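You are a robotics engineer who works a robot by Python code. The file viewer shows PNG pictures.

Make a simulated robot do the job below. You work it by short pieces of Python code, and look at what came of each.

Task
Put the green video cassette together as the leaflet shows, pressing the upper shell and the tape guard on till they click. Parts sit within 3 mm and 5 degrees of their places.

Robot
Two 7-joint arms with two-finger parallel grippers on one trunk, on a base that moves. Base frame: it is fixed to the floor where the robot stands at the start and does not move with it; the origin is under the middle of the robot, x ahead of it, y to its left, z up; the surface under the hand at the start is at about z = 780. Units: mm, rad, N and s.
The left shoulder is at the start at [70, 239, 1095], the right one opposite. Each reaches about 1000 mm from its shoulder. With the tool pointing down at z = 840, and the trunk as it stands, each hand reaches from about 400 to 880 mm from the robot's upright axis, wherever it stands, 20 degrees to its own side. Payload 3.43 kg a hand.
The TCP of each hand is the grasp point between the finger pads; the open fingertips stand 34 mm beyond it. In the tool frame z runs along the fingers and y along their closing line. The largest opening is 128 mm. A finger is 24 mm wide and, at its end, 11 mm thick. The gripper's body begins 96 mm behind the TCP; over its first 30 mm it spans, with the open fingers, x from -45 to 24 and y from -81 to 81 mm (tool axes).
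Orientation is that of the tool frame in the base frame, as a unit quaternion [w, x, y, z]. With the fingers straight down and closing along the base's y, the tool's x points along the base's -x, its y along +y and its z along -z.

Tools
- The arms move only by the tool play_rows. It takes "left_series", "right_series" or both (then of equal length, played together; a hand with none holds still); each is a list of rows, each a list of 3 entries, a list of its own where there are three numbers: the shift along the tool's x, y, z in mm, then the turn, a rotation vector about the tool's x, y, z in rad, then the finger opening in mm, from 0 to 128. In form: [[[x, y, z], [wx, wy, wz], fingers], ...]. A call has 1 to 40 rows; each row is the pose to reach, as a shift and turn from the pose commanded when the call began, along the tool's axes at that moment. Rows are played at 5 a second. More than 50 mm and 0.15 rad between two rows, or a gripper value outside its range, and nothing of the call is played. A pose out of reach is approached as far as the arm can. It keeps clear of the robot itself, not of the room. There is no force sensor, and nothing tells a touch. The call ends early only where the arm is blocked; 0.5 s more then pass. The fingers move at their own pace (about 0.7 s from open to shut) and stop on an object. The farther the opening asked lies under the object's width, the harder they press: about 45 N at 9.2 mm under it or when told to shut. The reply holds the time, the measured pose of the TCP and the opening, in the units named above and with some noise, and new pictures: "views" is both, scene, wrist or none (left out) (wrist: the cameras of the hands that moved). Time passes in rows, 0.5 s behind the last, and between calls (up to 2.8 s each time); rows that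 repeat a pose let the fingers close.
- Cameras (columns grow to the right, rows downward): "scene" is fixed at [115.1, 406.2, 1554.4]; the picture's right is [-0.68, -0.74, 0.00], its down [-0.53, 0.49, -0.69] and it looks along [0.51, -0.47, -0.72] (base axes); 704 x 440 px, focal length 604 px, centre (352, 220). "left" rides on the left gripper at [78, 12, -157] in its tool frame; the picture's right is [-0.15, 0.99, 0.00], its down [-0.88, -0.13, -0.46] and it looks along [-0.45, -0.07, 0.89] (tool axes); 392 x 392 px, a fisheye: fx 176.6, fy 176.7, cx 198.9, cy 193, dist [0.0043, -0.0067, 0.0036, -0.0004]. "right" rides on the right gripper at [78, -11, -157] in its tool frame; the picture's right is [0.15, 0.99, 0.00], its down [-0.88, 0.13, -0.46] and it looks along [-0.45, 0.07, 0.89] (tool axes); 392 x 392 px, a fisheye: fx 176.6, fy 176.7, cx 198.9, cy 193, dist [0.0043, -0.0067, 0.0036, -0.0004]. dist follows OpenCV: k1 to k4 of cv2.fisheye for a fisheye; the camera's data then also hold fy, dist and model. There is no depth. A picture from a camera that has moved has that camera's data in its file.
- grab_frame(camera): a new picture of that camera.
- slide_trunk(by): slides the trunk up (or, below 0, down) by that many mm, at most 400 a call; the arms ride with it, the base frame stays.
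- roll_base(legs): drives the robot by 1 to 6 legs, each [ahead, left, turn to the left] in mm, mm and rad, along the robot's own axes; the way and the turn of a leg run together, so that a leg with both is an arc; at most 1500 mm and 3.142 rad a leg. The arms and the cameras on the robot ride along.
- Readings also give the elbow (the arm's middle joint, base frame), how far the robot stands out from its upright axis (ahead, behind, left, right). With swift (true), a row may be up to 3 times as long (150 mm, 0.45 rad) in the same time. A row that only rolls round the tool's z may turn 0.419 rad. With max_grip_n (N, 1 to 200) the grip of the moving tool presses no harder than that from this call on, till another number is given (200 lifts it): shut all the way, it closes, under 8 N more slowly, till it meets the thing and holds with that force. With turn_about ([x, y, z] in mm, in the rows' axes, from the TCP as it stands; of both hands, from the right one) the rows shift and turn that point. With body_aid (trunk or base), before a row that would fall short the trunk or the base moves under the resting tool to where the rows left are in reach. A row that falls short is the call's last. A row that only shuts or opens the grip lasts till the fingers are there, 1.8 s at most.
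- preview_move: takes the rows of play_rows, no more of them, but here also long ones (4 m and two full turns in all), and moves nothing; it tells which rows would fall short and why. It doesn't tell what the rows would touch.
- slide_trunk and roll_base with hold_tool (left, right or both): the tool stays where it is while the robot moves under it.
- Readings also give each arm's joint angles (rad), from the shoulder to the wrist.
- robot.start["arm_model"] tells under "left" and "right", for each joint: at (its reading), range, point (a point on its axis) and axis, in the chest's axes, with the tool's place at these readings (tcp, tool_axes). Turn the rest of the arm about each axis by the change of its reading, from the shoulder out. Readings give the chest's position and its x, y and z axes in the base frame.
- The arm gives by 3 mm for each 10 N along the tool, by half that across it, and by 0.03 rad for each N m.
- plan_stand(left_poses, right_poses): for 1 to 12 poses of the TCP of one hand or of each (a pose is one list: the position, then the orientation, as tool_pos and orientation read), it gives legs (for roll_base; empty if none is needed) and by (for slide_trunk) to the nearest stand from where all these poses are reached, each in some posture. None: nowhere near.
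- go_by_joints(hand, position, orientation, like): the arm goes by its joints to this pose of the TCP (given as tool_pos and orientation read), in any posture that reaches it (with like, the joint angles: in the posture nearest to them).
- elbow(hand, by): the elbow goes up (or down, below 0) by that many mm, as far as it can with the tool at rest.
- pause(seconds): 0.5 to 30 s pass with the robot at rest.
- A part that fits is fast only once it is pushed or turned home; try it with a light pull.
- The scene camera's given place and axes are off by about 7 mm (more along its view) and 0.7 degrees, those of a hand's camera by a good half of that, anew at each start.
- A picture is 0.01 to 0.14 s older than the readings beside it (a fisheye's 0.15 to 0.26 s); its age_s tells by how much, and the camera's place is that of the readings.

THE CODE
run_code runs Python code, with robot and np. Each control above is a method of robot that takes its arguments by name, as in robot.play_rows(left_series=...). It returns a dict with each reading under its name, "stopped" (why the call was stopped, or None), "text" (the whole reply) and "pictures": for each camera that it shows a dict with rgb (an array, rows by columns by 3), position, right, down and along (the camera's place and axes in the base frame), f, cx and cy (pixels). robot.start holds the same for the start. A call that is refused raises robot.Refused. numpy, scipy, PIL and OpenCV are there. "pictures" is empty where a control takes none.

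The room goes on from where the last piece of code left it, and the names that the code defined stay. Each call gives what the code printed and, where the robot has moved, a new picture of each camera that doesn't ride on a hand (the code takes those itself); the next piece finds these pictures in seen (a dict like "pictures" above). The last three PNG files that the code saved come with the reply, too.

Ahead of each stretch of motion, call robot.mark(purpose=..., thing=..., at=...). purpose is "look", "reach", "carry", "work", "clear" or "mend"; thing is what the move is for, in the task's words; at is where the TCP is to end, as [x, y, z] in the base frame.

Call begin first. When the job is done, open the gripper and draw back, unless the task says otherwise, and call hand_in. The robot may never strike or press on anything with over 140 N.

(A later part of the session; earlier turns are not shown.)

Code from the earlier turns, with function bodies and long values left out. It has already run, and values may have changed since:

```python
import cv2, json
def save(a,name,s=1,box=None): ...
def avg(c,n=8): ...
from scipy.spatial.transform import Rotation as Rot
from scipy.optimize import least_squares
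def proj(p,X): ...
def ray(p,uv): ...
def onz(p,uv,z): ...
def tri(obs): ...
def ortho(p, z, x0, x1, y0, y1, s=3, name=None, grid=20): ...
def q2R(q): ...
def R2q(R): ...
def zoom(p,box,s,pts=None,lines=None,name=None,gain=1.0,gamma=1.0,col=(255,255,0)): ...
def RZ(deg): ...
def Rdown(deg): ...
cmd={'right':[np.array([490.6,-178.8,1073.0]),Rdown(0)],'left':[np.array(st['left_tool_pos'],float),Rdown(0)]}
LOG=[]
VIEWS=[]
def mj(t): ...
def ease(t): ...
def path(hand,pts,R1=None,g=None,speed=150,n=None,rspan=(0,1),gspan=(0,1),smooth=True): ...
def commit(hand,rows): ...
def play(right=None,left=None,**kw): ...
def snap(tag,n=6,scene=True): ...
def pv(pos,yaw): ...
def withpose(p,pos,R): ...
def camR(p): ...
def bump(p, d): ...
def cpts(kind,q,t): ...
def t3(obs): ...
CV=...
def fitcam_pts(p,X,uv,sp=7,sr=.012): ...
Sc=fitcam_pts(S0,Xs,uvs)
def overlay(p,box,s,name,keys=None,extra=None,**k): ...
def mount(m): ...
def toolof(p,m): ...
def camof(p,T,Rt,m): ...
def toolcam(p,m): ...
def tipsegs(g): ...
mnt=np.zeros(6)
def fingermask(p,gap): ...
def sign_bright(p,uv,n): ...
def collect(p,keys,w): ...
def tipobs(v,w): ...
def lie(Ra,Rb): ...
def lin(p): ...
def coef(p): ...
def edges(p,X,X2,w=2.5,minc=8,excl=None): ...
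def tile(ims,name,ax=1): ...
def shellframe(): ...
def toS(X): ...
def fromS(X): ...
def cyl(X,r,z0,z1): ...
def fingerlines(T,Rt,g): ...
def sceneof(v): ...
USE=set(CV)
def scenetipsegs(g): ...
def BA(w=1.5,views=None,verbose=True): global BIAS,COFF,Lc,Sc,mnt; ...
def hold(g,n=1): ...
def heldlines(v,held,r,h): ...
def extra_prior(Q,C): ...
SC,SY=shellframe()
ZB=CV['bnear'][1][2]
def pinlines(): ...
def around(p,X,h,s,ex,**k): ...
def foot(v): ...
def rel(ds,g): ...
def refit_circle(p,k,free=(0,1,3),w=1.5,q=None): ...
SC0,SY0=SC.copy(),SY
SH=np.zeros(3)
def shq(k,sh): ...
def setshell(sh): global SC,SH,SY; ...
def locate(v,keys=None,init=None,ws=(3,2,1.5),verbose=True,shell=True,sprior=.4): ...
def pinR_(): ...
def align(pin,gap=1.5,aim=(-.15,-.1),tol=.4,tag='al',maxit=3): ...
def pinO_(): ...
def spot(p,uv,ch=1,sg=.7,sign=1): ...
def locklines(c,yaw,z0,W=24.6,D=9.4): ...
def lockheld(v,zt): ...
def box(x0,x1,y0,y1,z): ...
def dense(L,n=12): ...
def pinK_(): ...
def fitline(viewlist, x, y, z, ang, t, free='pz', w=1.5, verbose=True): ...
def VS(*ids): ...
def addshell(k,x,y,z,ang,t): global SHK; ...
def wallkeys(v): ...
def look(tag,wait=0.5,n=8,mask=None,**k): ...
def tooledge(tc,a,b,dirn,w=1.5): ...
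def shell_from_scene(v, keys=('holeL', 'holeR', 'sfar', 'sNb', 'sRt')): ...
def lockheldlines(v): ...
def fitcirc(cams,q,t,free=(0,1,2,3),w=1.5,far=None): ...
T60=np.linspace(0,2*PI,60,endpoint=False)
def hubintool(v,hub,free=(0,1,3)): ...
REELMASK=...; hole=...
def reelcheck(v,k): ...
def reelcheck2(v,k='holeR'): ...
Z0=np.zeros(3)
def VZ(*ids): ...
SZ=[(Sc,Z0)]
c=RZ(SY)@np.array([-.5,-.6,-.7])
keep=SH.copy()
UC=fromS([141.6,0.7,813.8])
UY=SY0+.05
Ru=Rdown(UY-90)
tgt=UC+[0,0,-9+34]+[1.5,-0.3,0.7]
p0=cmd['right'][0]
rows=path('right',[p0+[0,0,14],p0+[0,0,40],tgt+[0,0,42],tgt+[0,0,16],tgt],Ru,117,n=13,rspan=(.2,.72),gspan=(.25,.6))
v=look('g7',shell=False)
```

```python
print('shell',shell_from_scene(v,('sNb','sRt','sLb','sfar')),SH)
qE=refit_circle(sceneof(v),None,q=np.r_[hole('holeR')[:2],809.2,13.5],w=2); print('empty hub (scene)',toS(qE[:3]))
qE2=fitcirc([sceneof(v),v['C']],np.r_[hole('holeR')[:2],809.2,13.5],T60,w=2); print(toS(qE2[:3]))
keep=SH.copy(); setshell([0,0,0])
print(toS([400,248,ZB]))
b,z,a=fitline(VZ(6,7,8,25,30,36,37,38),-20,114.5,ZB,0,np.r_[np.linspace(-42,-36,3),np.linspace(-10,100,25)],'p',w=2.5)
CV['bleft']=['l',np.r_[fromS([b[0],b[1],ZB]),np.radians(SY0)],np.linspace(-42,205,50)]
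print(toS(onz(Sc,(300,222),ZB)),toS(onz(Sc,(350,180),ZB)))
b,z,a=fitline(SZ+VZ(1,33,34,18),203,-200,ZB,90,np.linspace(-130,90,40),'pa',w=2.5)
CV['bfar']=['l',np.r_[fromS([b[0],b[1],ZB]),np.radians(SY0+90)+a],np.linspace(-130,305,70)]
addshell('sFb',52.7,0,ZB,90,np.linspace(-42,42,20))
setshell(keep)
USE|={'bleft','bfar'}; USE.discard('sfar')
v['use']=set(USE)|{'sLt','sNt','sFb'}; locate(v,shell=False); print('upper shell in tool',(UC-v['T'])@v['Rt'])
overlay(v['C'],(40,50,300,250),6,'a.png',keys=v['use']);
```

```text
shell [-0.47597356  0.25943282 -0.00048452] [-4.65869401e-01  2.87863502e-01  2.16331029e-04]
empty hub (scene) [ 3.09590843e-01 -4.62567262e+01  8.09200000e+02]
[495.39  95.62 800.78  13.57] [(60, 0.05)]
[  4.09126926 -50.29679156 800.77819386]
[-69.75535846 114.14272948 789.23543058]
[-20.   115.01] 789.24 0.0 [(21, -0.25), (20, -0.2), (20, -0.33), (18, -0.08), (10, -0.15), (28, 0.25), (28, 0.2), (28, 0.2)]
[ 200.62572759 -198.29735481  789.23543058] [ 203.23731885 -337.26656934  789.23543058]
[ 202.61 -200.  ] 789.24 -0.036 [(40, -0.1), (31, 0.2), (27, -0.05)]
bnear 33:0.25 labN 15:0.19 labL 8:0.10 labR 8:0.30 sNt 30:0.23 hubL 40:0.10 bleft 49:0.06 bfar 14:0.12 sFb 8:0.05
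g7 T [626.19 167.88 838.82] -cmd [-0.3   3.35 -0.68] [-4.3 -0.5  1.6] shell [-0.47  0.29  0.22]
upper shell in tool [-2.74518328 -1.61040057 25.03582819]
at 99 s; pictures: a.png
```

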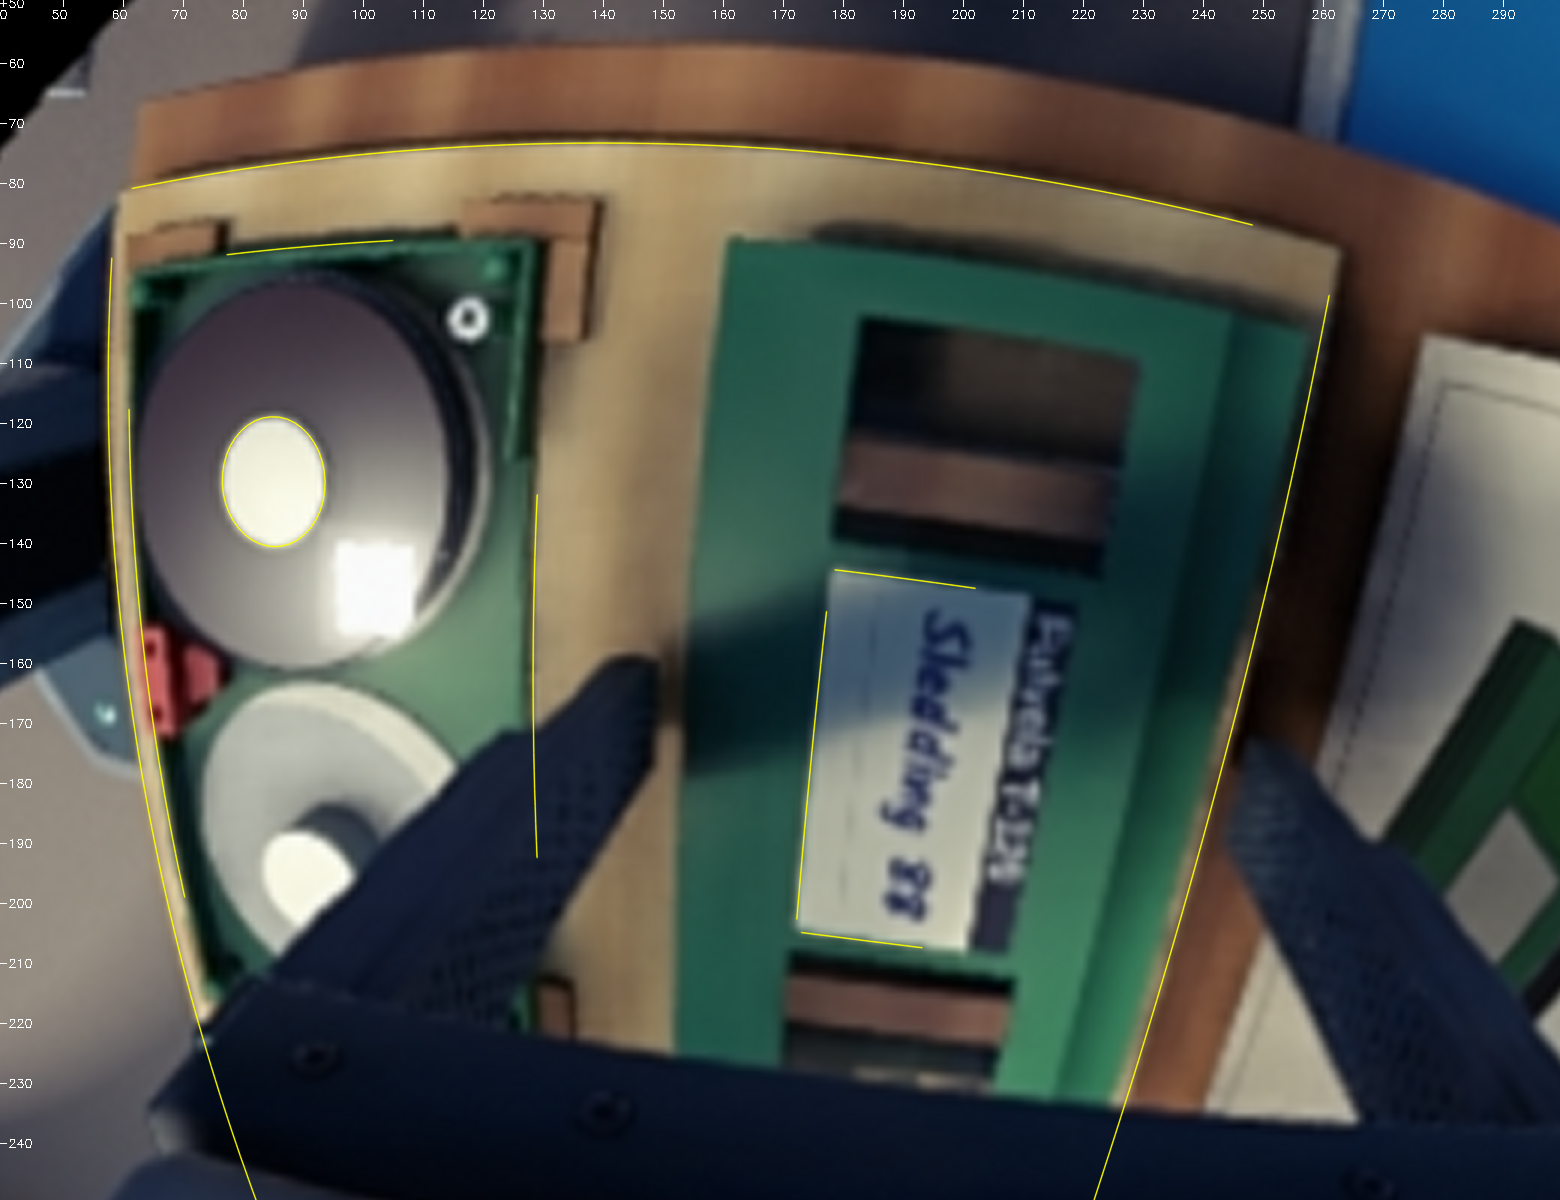

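```python
d=v['Rt']@np.array([-2.5,-1.5,0])
robot.mark(purpose='reach',thing='upper shell',at=(cmd['right'][0]+d).tolist())
r=play(rel([d*.7,d],113)+rel([d],0)*5,max_grip_n=30)
# rigid edge models: list of (a,b) segments in the part's own frame
def seg_pts(seg,n=None):
    a,b=np.array(seg[0],float),np.array(seg[1],float); L=np.linalg.norm(b-a); n=n or max(5,int(L/3)); t=np.linspace(0,1,n)[:,None]
    return a+(b-a)*t,(b-a)/L
def fitrigid(camsegs,P0,R0_,free='xyzabc',ws=(3,2,1.5),prior=None,verbose=True):
    P=np.array(P0,float);R=R0_.copy(); idx=['xyzabc'.index(c) for c in free]; sc=np.array([1,1,1,.01,.01,.01])
    for w in ws:
        O=[]
        for c,segs in camsegs:
            for s in segs:
                X,dr=seg_pts(s); ok,uv,n=edges(c,P+X@R.T,P+(X+dr*.05)@R.T,w,minc=2)
                if ok.sum()>=3: O.append((c,X[ok],uv[ok],n[ok]))
        def un(x):
            d=np.zeros(6); d[idx]=x; d*=sc; return P+R@d[:3],R@Rot.from_rotvec(d[3:]).as_matrix()
        def f(x,sep=False):
            p,r_=un(x); e=[((uv-proj(c,p+X@r_.T))*n).sum(1) for c,X,uv,n in O]
            if sep: return e
            e=np.concatenate(e)/.25*.6; e=np.sign(e)*np.sqrt(np.log1p(e**2))
            if prior is not None: e=np.r_[e,(R0_.T@(p-P0))/prior[:3],Rot.from_matrix(R0_.T@r_).as_rotvec()/prior[3:]]
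            return e
        s=least_squares(f,np.zeros(len(idx))); e=f(s.x,True); P,R=un(s.x)
    if verbose: print([(len(a),round(float(np.median(a)),2)) for a in e])
    return P,R
def tunesegs(c,segs,P,R,w=2):
    out=[]
    for s in segs:
        X,dr=seg_pts(s); nr=np.cross([0,0,1],dr); off=0
        for it in range(3):
            Xw=P+(X+off*nr)@R.T; ok,uv,n=edges(c,Xw,Xw+.05*R@dr,w,minc=2)
            if ok.sum()<3: break
            e=((uv-proj(c,Xw))*n).sum(1)/((proj(c,Xw+R@nr)-proj(c,Xw))*n).sum(1); off+=np.median(e[ok])
        print(np.round(np.array(s[0])+off*nr,2),ok.sum(),round(float(np.median(np.abs(e[ok]))),2) if ok.sum()>2 else None)
        if ok.sum()>2: out.append((np.array(s[0])+off*nr,np.array(s[1])+off*nr))
    return out
UR=RZ(UY)
LAB=[((-24.8,-33,0),(-24.8,33,0)),((-22,37.3,0),(8,37.3,0)),((-22,-37.3,0),(8,-37.3,0))]
WIN=[((-25,46,0),(-25,78,0)),((22,46,0),(22,78,0)),((-21,82,0),(18,82,0))]
US_S=tunesegs(Sc,LAB+WIN+[((-50.6,-85,0),(-50.6,85,0)),((-45,-93.4,0),(30,-93.4,0)),((50.6,-85,-2),(50.6,85,-2))],UC,UR)
v39=VIEWS[39]
US_H=tunesegs(v39['C'],LAB+WIN+[((-50.6,20,0),(-50.6,88,0)),((-45,93.6,0),(30,93.6,0)),((50.6,20,-2),(50.6,88,-2))],UC,UR)
for k in('labN','labL','labR'): USE.discard(k)
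WALLS=False
v=look('g7c',shell=False,keys=['bnear','bleft','bfar','hubL','sNt','sFb']); vg=v
P,R=fitrigid([(v['C'],US_H)],UC,UR,'xyzabc',prior=np.array([3,3,1,.01,.01,.02]))
print('moved',np.round(UR.T@(P-UC),2),np.round(np.degrees(Rot.from_matrix(UR.T@R).as_rotvec()),2))
P,R=fitrigid([(sceneof(v),US_S)],UC,UR,'xyc'); print('scene: moved',np.round(UR.T@(P-UC),2),np.round(np.degrees(Rot.from_matrix(UR.T@R).as_rotvec()),2))
```

```text
t 101.4 stopped None | R cmd [625.4 161.8 839.5] read [623.1, 162.0, 837.8] [0.001, 0.656, 0.755, -0.001] gap 100.2 j [1.573, -0.127, -1.607, 1.148, -1.559, 1.539, -0.436]
[-24.89 -33.     0.  ] 22 0.0
[-22.   37.3   0. ] 10 0.07
[-22.   -37.18   0.  ] 10 0.08
[-26.23  46.     0.  ] 10 0.21
[21.74 46.    0.  ] 10 0.17
[-21.    82.42   0.  ] 13 0.07
[-50.73 -85.     0.  ] 56 0.09
[-45.   -93.22   0.  ] 25 0.09
[ 50.5 -85.   -2. ] 56 0.09
[-24.51 -33.     0.  ] 17 0.22
[-22.    37.16   0.  ] 10 0.14
[-22.   -36.72   0.  ] 10 0.22
[-25.82  46.     0.  ] 10 0.13
[22.78 46.    0.  ] 9 0.16
[-21.    82.52   0.  ] 13 0.05
[-49.91  20.     0.  ] 22 0.13
[-45.    93.44   0.  ] 25 0.05
[51.05 20.   -2.  ] 11 0.11
t 101.9 read [623.1, 162.0, 837.8] gap 100.2
40 g7c cam in cmd tool [  77.94  -13.87 -156.69] cam in read tool [  77.03  -11.63 -158.62]
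bnear 37:0.15 bleft 49:0.05 bfar 9:0.07 hubL 40:0.05 sNt 30:0.20 sFb 9:0.10
g7c T [624.87 164.   837.81] -cmd [-0.49  2.16 -1.7 ] [-5.7  3.8  2.3] shell [-0.47  0.29  0.22]
[(17, -0.15), (10, -0.03), (10, 0.01), (10, 0.05), (6, -0.07), (13, -0.01), (21, 0.05), (24, 0.04), (21, 0.1)]
moved [-0.74 -0.07 -0.5 ] [-0.04  0.46 -0.03]
[(14, -0.15), (10, -0.04), (9, -0.2), (10, -0.05), (13, 0.05), (43, 0.1), (22, -0.04), (43, 0.0)]
scene: moved [-0.56 -0.13  0.  ] [0.   0.   0.18]
at 102 s; pictures: scene
```

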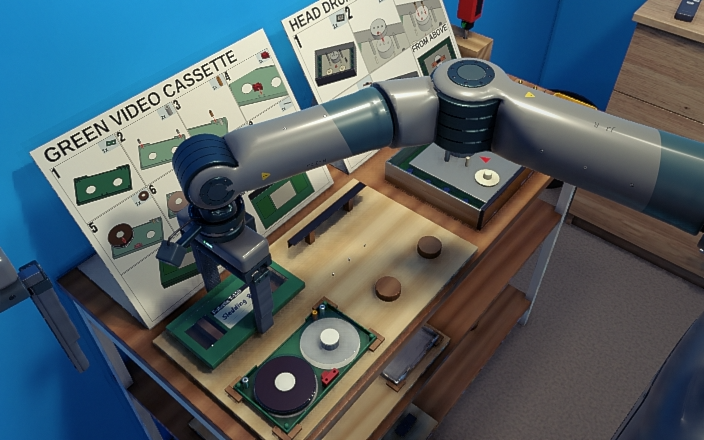

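```python
Pu=UC+UR@[-.6,-.1,0]; uheld=(Pu-v['T'])@v['Rt']; print(uheld)
def useat(): return fromS([2.15,0.1,813.8])
Ru2=Rdown(SY-90-.1)
tgt=useat()+[0,0,14]-Ru2@uheld+[1.2,-1.2,0.8]
robot.mark(purpose='carry',thing='upper shell onto the lower shell',at=(tgt-[0,0,14]).tolist())
p0=cmd['right'][0]
r=play(path('right',[p0+[0,0,22],p0+[0,0,38],tgt+[10,0,20],tgt],Ru2,0,n=13))
m=np.zeros((392,392),np.uint8); cv2.fillPoly(m,[np.array([[157,84],[263,100],[235,240],[148,240]])],1); UMASK=m>0
v=look('h7',shell=False,mask=UMASK,keys=['bnear','bleft','bfar'])
overlay(v['C'],(60,30,392,250),5,'a.png'); zoom(sceneof(v),(200,250,400,440),7,name='b.png');
```

```text
[ 0.82200644 -0.24919351 24.00895428]
t 104.9 stopped None | R cmd [488.1 143.3 852.6] read [485.0, 142.5, 852.8] [0.001, 0.657, 0.754, -0.002] gap 100.2 j [1.6, -0.024, -1.595, 1.691, -1.546, 1.546, 0.003]
t 105.4 read [484.8, 142.6, 852.7] gap 100.2
41 h7 cam in cmd tool [  77.33  -15.34 -158.09] cam in read tool [  76.95  -12.05 -158.3 ]
bnear 15:0.20 bleft 50:0.05 bfar 27:0.15
h7 T [487.84 145.04 850.17] -cmd [-0.22  1.75 -2.44] [-4.8  0.1  4.2] shell [-0.47  0.29  0.22]
at 105 s; pictures: scene, a.png, b.png
```

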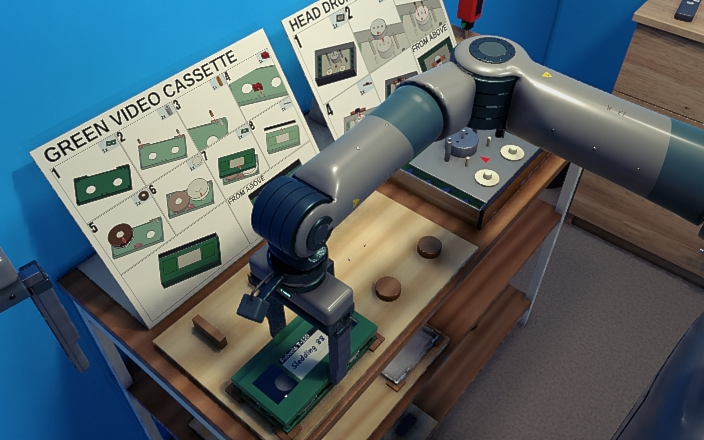

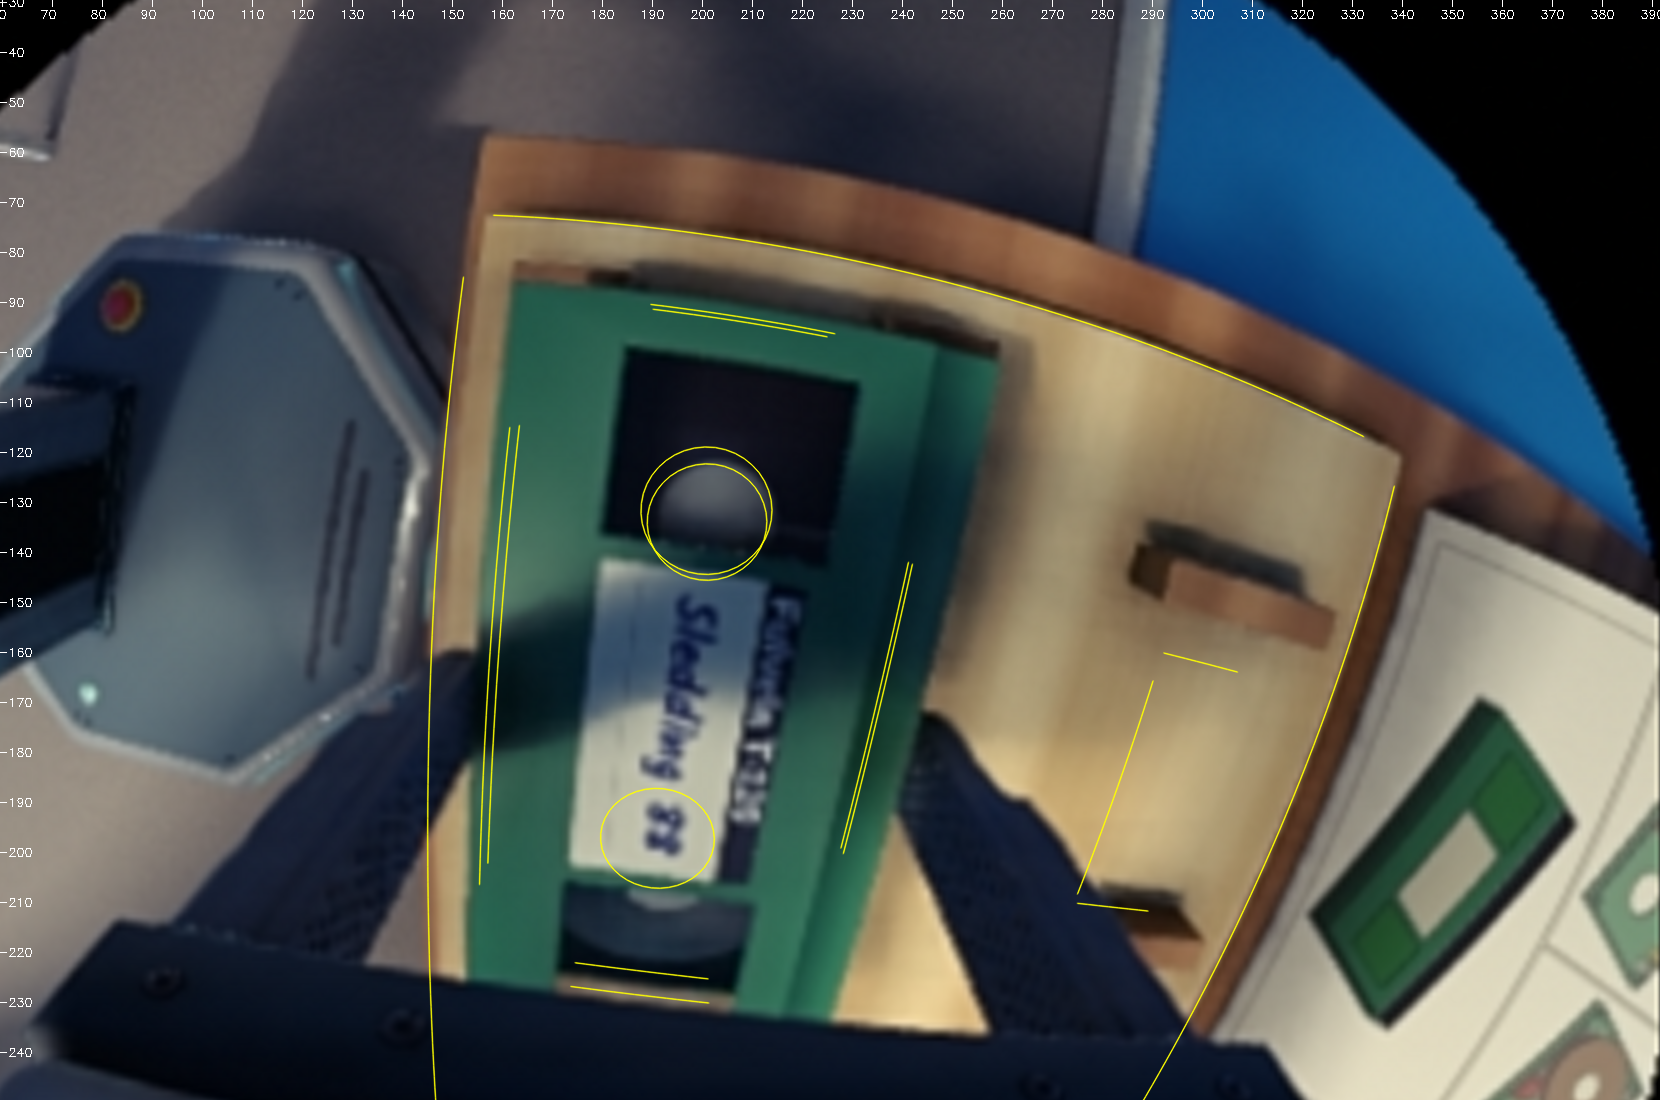

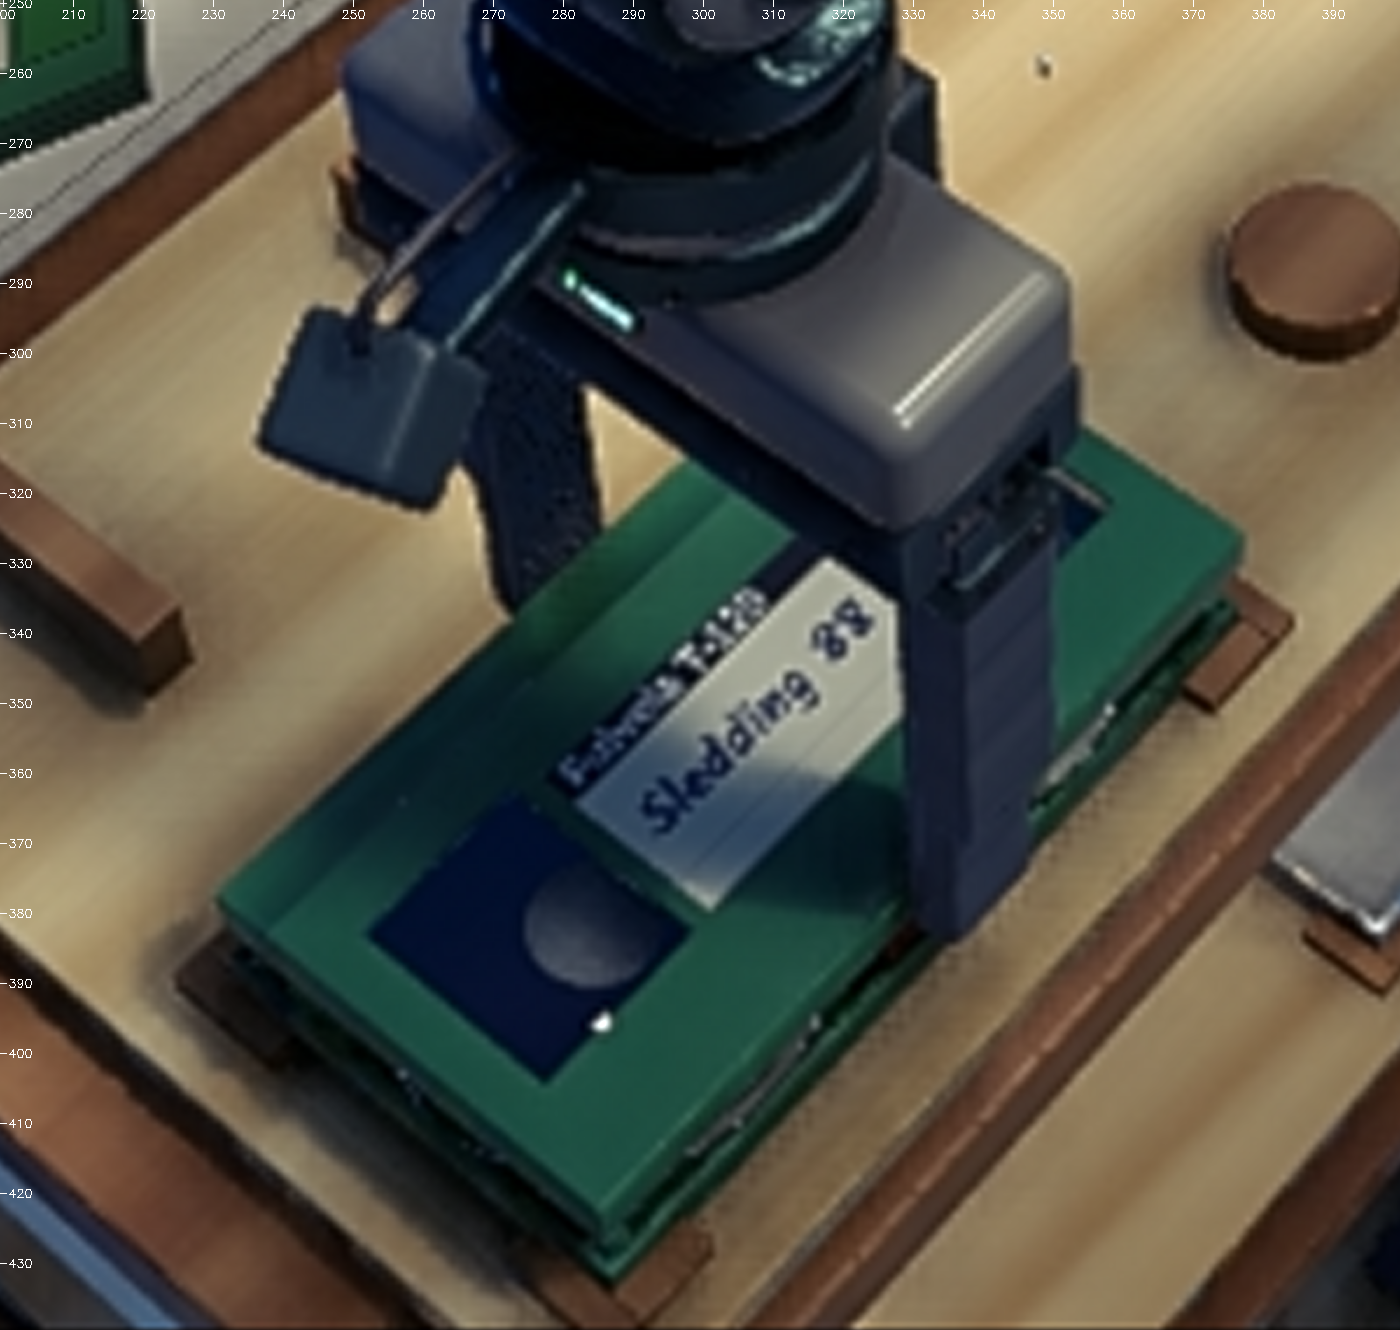

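```python
keep=SH.copy(); setshell([0,0,0])
print(toS(onz(v['C'],(200,63.5),780)),toS(onz(VIEWS[39]['C'],(150,56.5),780)))
b,z,a=fitline(VZ(6,7,8,25,30,36,37,38,39,40),-20,141,780,0,np.linspace(-45,120,40),'pza',w=2.5)
CV['tleft']=['l',np.r_[fromS([b[0],b[1],z]),np.radians(SY0)+a],np.linspace(-45,200,50)]
setshell(keep); USE.add('tleft')
m=np.zeros((392,392),np.uint8); cv2.fillPoly(m,[np.array([[159,84],[263,100],[235,240],[150,240]])],1); cv2.fillPoly(m,[np.array([[186,112],[220,116],[218,137],[184,134]])],0); UMASK=m>0
v['R']['mask']=fingermask(v['R'],v['gap'])|UMASK
ini=camof(v['R'],np.array(v['read']['right_tool_pos'])+[.3,.9,0],v['cmd'][1],mnt)
for ks in(['bnear','bleft','bfar','hubL','tleft'],['bleft','bfar','hubL','tleft'],['bnear','bleft','bfar','hubL']):
    locate(v,keys=ks,init=ini,shell=False,ws=(2,1.5,1.2))
KU=['bnear','bleft','bfar','hubL','tleft']
locate(v,keys=KU,init=ini,shell=False,ws=(2,1.5,1.2),verbose=False)
def ucheck(v):
    c=dict(v['C']); c['mask']=fingermask(v['R'],v['gap'])
    P0=v['T']+v['Rt']@uheld; R0_=v['Rt']@vg['Rt'].T@RZ(UY+.1)
    P,R=fitrigid([(c,US_H)],P0,R0_,'xyzabc',prior=np.array([3,3,1,.01,.01,.02]),verbose=False)
    print('in tool',np.round((P-v['T'])@v['Rt'],2),'hand: off seat',np.round((P-useat())@RZ(SY),2),np.round(np.degrees(Rot.from_matrix(RZ(SY).T@R).as_rotvec()),2))
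    Ps,Rs=fitrigid([(sceneof(v),US_S)],P0,RZ(SY),'xyc'); print('scene: off seat',np.round((Ps-useat())@RZ(SY),2),np.round(np.degrees(Rot.from_matrix(RZ(SY).T@Rs).as_rotvec()),2))
    return (P-useat())@RZ(SY),(Ps-useat())@RZ(SY),Ps,Rs
e,es,Ps,Rs=ucheck(v)
overlay(v['C'],(130,40,360,250),6,'a.png',keys=KU);
```

```text
[-14.34376605 133.95059397 780.        ] [ 65.451217   139.20008045 780.        ]
[-20.   138.32] 780.22 -0.116 [(31, 0.1), (33, -0.05), (33, -0.1), (31, -0.35), (17, -0.0), (40, 0.2), (40, 0.1), (40, -0.0), (40, 0.07), (39, -0.05)]
bnear 21:0.23 bleft 50:0.08 bfar 28:0.06 hubL 18:0.10 tleft 49:0.21
h7 T [485.34 144.58 853.02] -cmd [-2.71  1.3   0.41] [-10.1   0.    3. ] shell [-0.47  0.29  0.22]
bleft 50:0.10 bfar 28:0.09 hubL 18:0.10 tleft 49:0.19
h7 T [485.54 144.73 851.83] -cmd [-2.52  1.44 -0.78] [-8.7 -3.3  2.3] shell [-0.47  0.29  0.22]
bnear 21:0.23 bleft 50:0.06 bfar 28:0.09 hubL 18:0.15
h7 T [485.41 144.39 852.93] -cmd [-2.65  1.1   0.32] [-6.7  0.4  4.3] shell [-0.47  0.29  0.22]
in tool [ 0.86 -0.34 24.19] hand: off seat [-1.61  0.1  15.02] [-0.19 -0.34  0.01]
[(17, -0.1), (10, -0.05), (5, 1.3), (10, -0.22), (8, -0.12), (13, 0.05), (40, 0.11), (13, -0.06), (32, 0.01)]
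scene: off seat [-1.08  0.25 15.2 ] [0.   0.   0.22]
at 105 s; pictures: a.png
```

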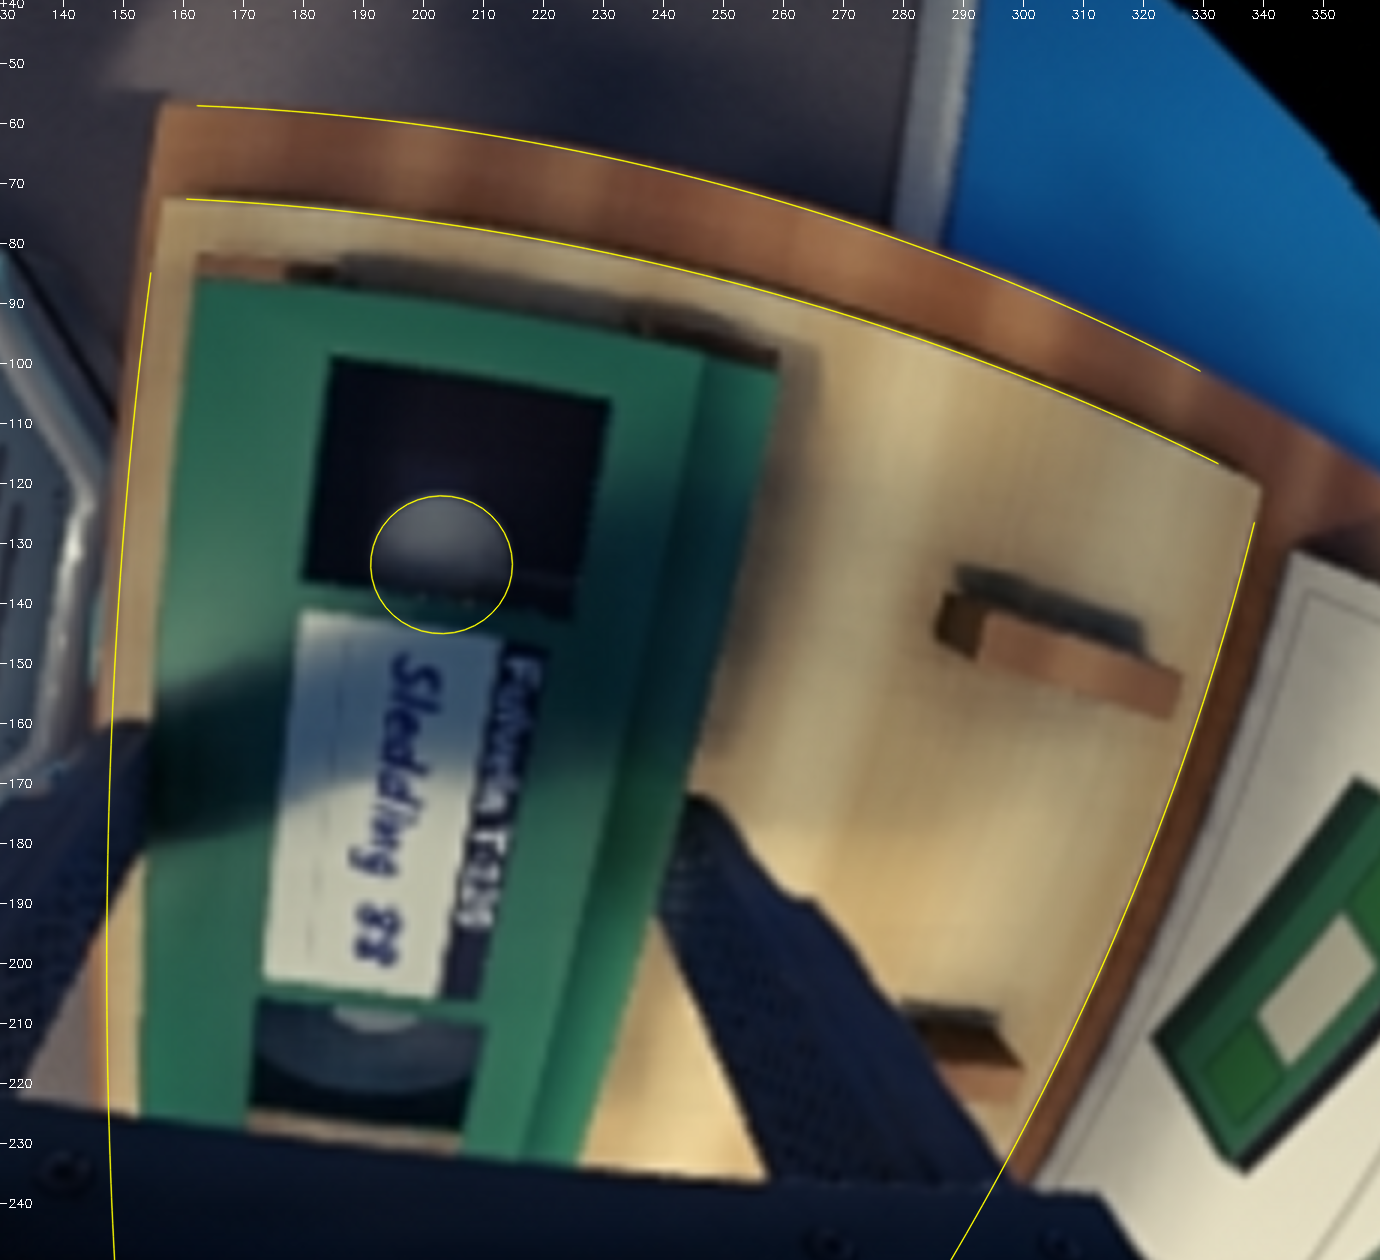

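```python
def ulook(tag,dz=0):
    rd=robot.pause(seconds=.5); LOG.append((rd,[cmd['right'][0].copy(),cmd['right'][1].copy()])); print('t',rd['time_s'],'read',rd['right_tool_pos'],rd['right_orientation'],'gap',rd['right_finger_gap'])
    v=snap(tag,10); v['gap']=rd['right_finger_gap']; v['R']['mask']=fingermask(v['R'],v['gap'])|UMASK; v['use']=set(KU)
    ini=camof(v['R'],np.array(rd['right_tool_pos'])+[.4,1.4,.3],v['cmd'][1],mnt)
    c0=v['cmd']; v['cmd']=[np.array(rd['right_tool_pos'])+[.4,1.4,.3],c0[1]]
    locate(v,keys=KU,init=ini,shell=False,ws=(2,1.5,1.2)); v['cmd']=c0; print('T-cmd',np.round(v['T']-c0[0],2))
    return v
d=RZ(SY)@np.array([1.3,-.2,6.5-15.1]); p0=cmd['right'][0]
r=play(path('right',[p0+d*[1,1,.25],p0+d],RZ(-.12)@cmd['right'][1],0,n=4))
v=ulook('h7b'); e,es,Ps,Rs=ucheck(v)
zoom(sceneof(v),(220,310,390,440),9,name='b.png',gamma=.7);
```

```text
t 106.9 stopped None | R cmd [489.4 143.3 844. ] read [486.8, 142.1, 844.0] [0.0, 0.659, 0.752, -0.001] gap 100.2 j [1.587, -0.023, -1.604, 1.684, -1.56, 1.534, 0.0]
t 107.4 read [486.8, 142.2, 844.0] [-0.001, 0.658, 0.753, 0.0] gap 100.2
42 h7b cam in cmd tool [  76.98  -13.04 -158.89] cam in read tool [  77.93  -10.59 -158.77]
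bnear 17:0.30 bleft 50:0.11 bfar 28:0.05 hubL 18:0.16 tleft 49:0.15
h7b T [487.83 144.66 844.5 ] -cmd [0.63 1.06 0.2 ] [-7.8  1.2 -2.4] shell [-0.47  0.29  0.22]
T-cmd [-1.54  1.39  0.49]
in tool [ 0.82 -0.33 24.02] hand: off seat [ 0.86 -0.14  6.68] [ 0.2  -0.56 -0.51]
[(17, -0.2), (10, -0.03), (10, -0.17), (8, 0.03), (13, 0.02), (41, 0.11), (13, 0.06), (32, 0.03)]
scene: off seat [ 1.35 -0.05  6.69] [ 0.    0.   -0.34]
at 107 s; pictures: scene, b.png
```

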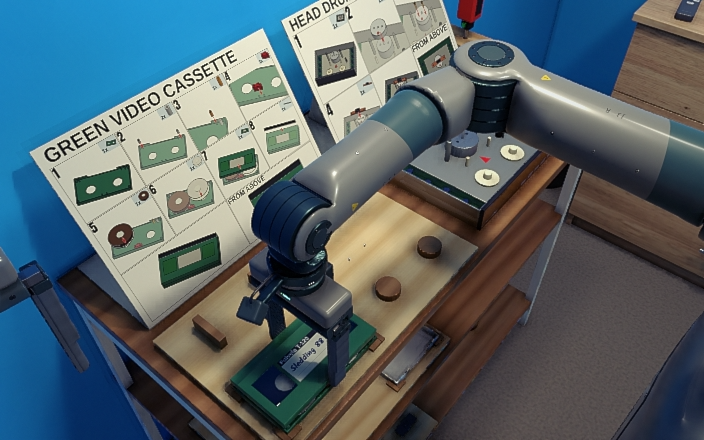

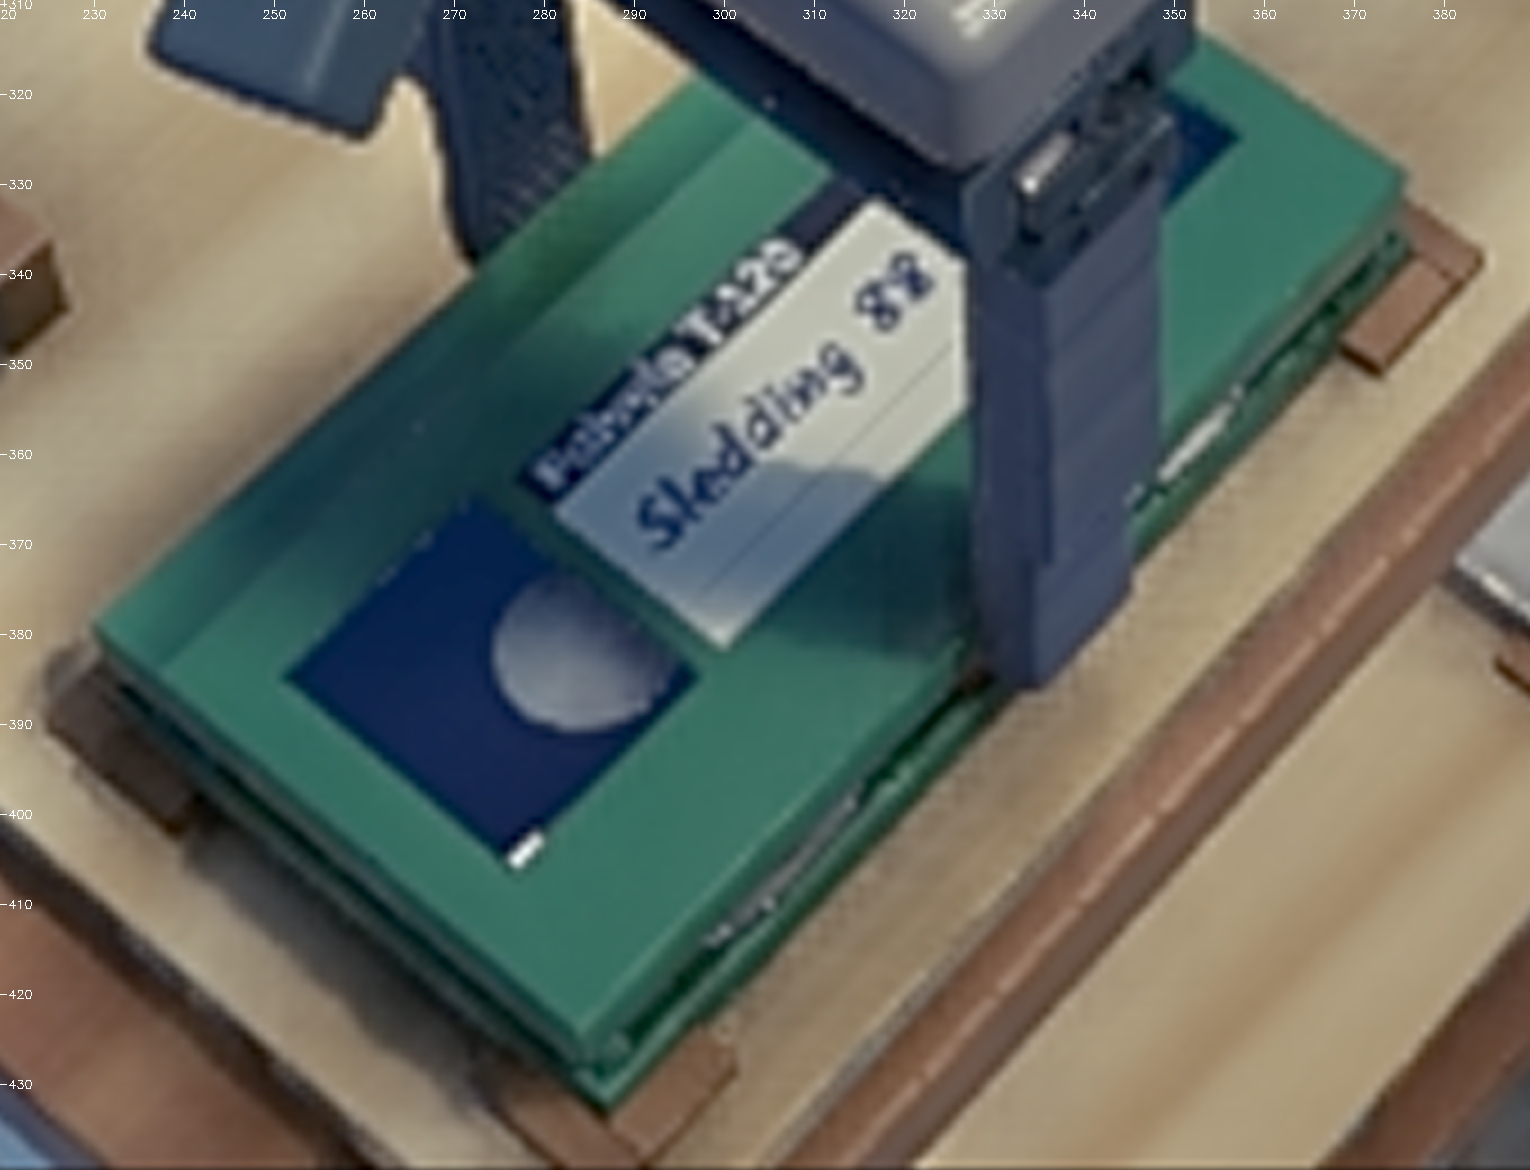

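```python
c=RZ(SY)@np.array([-1.0,.1,0]); R0_=cmd['right'][1]; rv=[float(x) for x in R0_.T@np.array([0,0,np.radians(.33)])]
rows=rel([c*.8+[0,0,-.4],c+[0,0,-1.6],c+[0,0,-3.6],c+[0,0,-6],c+[0,0,-8]],0)
for w in rows: w[1]=rv
r=play(rows)
v=ulook('i7'); e,es,Ps,Rs=ucheck(v)
zoom(sceneof(v),(220,310,390,440),9,name='b.png',gamma=.7);
```

```text
t 108.7 stopped None | R cmd [488.4 143.2 836. ] read [486.1, 141.7, 839.2] [0.003, 0.656, 0.755, 0.001] gap 100.3 j [1.58, -0.023, -1.611, 1.691, -1.573, 1.529, 0.002]
t 109.2 read [486.1, 141.7, 839.2] [0.003, 0.655, 0.756, 0.001] gap 100.3
43 i7 cam in cmd tool [  76.36  -15.92 -159.99] cam in read tool [  77.08  -12.43 -157.12]
bnear 18:0.14 bleft 50:0.09 bfar 28:0.06 hubL 19:0.10 tleft 49:0.20
i7 T [485.99 144.49 839.67] -cmd [-0.51  1.39  0.17] [-9.1 -3.1 -0.5] shell [-0.47  0.29  0.22]
T-cmd [-2.37  1.26  3.67]
in tool [ 0.87 -0.35 24.36] hand: off seat [-0.92 -0.06  1.51] [-0.35  0.18 -0.06]
[(17, -0.05), (10, -0.04), (10, -0.07), (10, -0.2), (13, 0.06), (40, 0.15), (12, -0.02), (31, -0.04)]
scene: off seat [-0.5   0.1   1.86] [0.   0.   0.12]
at 109 s; pictures: scene, b.png
```

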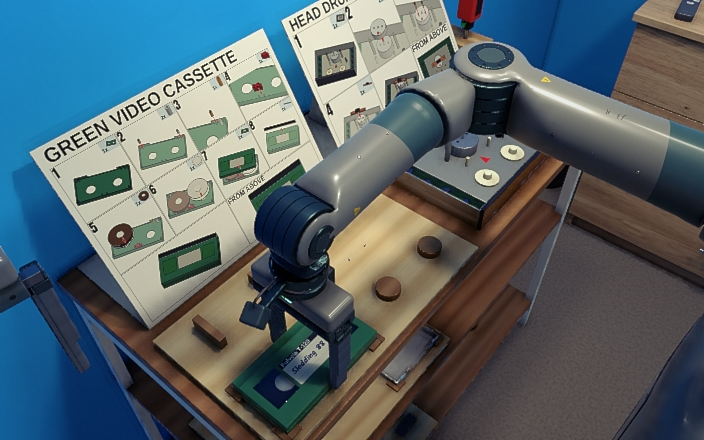

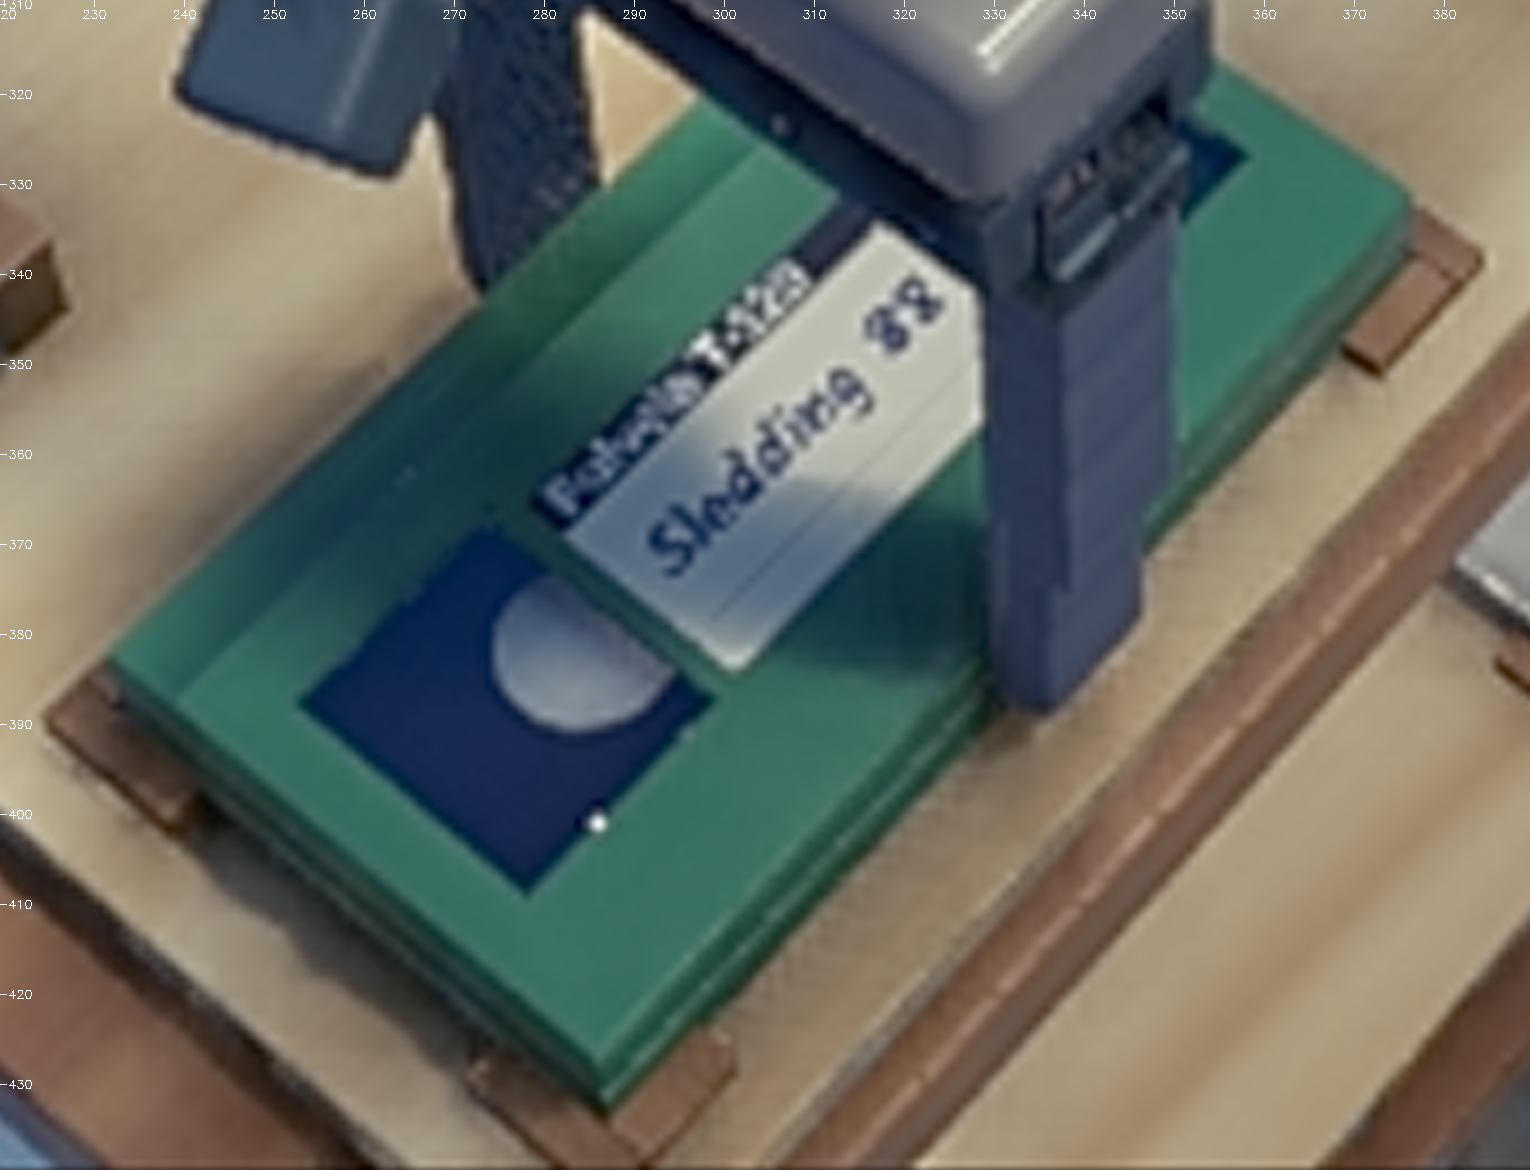

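```python
robot.mark(purpose='work',thing='press the upper shell on till it clicks',at=(cmd['right'][0]+[0,0,2]).tolist())
r=play(rel([[.1,0,-1],[.3,0,-3.5],[.4,0,-6.5],[.4,0,-9],[.4,0,-10.5]],0),max_grip_n=45)
v=ulook('p7'); e,es,Ps,Rs=ucheck(v)
zoom(sceneof(v),(220,310,390,440),9,name='b.png',gamma=.7);
```

```text
t 110.4 stopped None | R cmd [488.8 143.2 825.5] read [486.1, 141.7, 839.1] [0.003, 0.655, 0.756, 0.001] gap 99.9 j [1.578, -0.023, -1.613, 1.686, -1.574, 1.529, -0.002]
t 110.9 read [486.1, 141.8, 839.1] [0.003, 0.655, 0.756, 0.001] gap 99.9
44 p7 cam in cmd tool [  76.41  -16.32 -170.49] cam in read tool [  76.98  -12.45 -157.22]
bnear 17:0.16 bleft 50:0.10 bfar 28:0.05 hubL 20:0.10 tleft 49:0.15
p7 T [485.97 144.49 839.65] -cmd [-0.53  1.29  0.25] [-8.5 -3.6 -0.5] shell [-0.47  0.29  0.22]
T-cmd [-2.8   1.26 14.14]
in tool [ 0.87 -0.36 24.34] hand: off seat [-0.93 -0.05  1.49] [-0.35  0.   -0.04]
[(17, -0.1), (10, 0.0), (10, -0.05), (9, -0.2), (13, 0.0), (41, 0.15), (12, 0.0), (33, 0.0)]
scene: off seat [-0.49  0.12  1.83] [0.   0.   0.09]
at 111 s; pictures: scene, b.png
```

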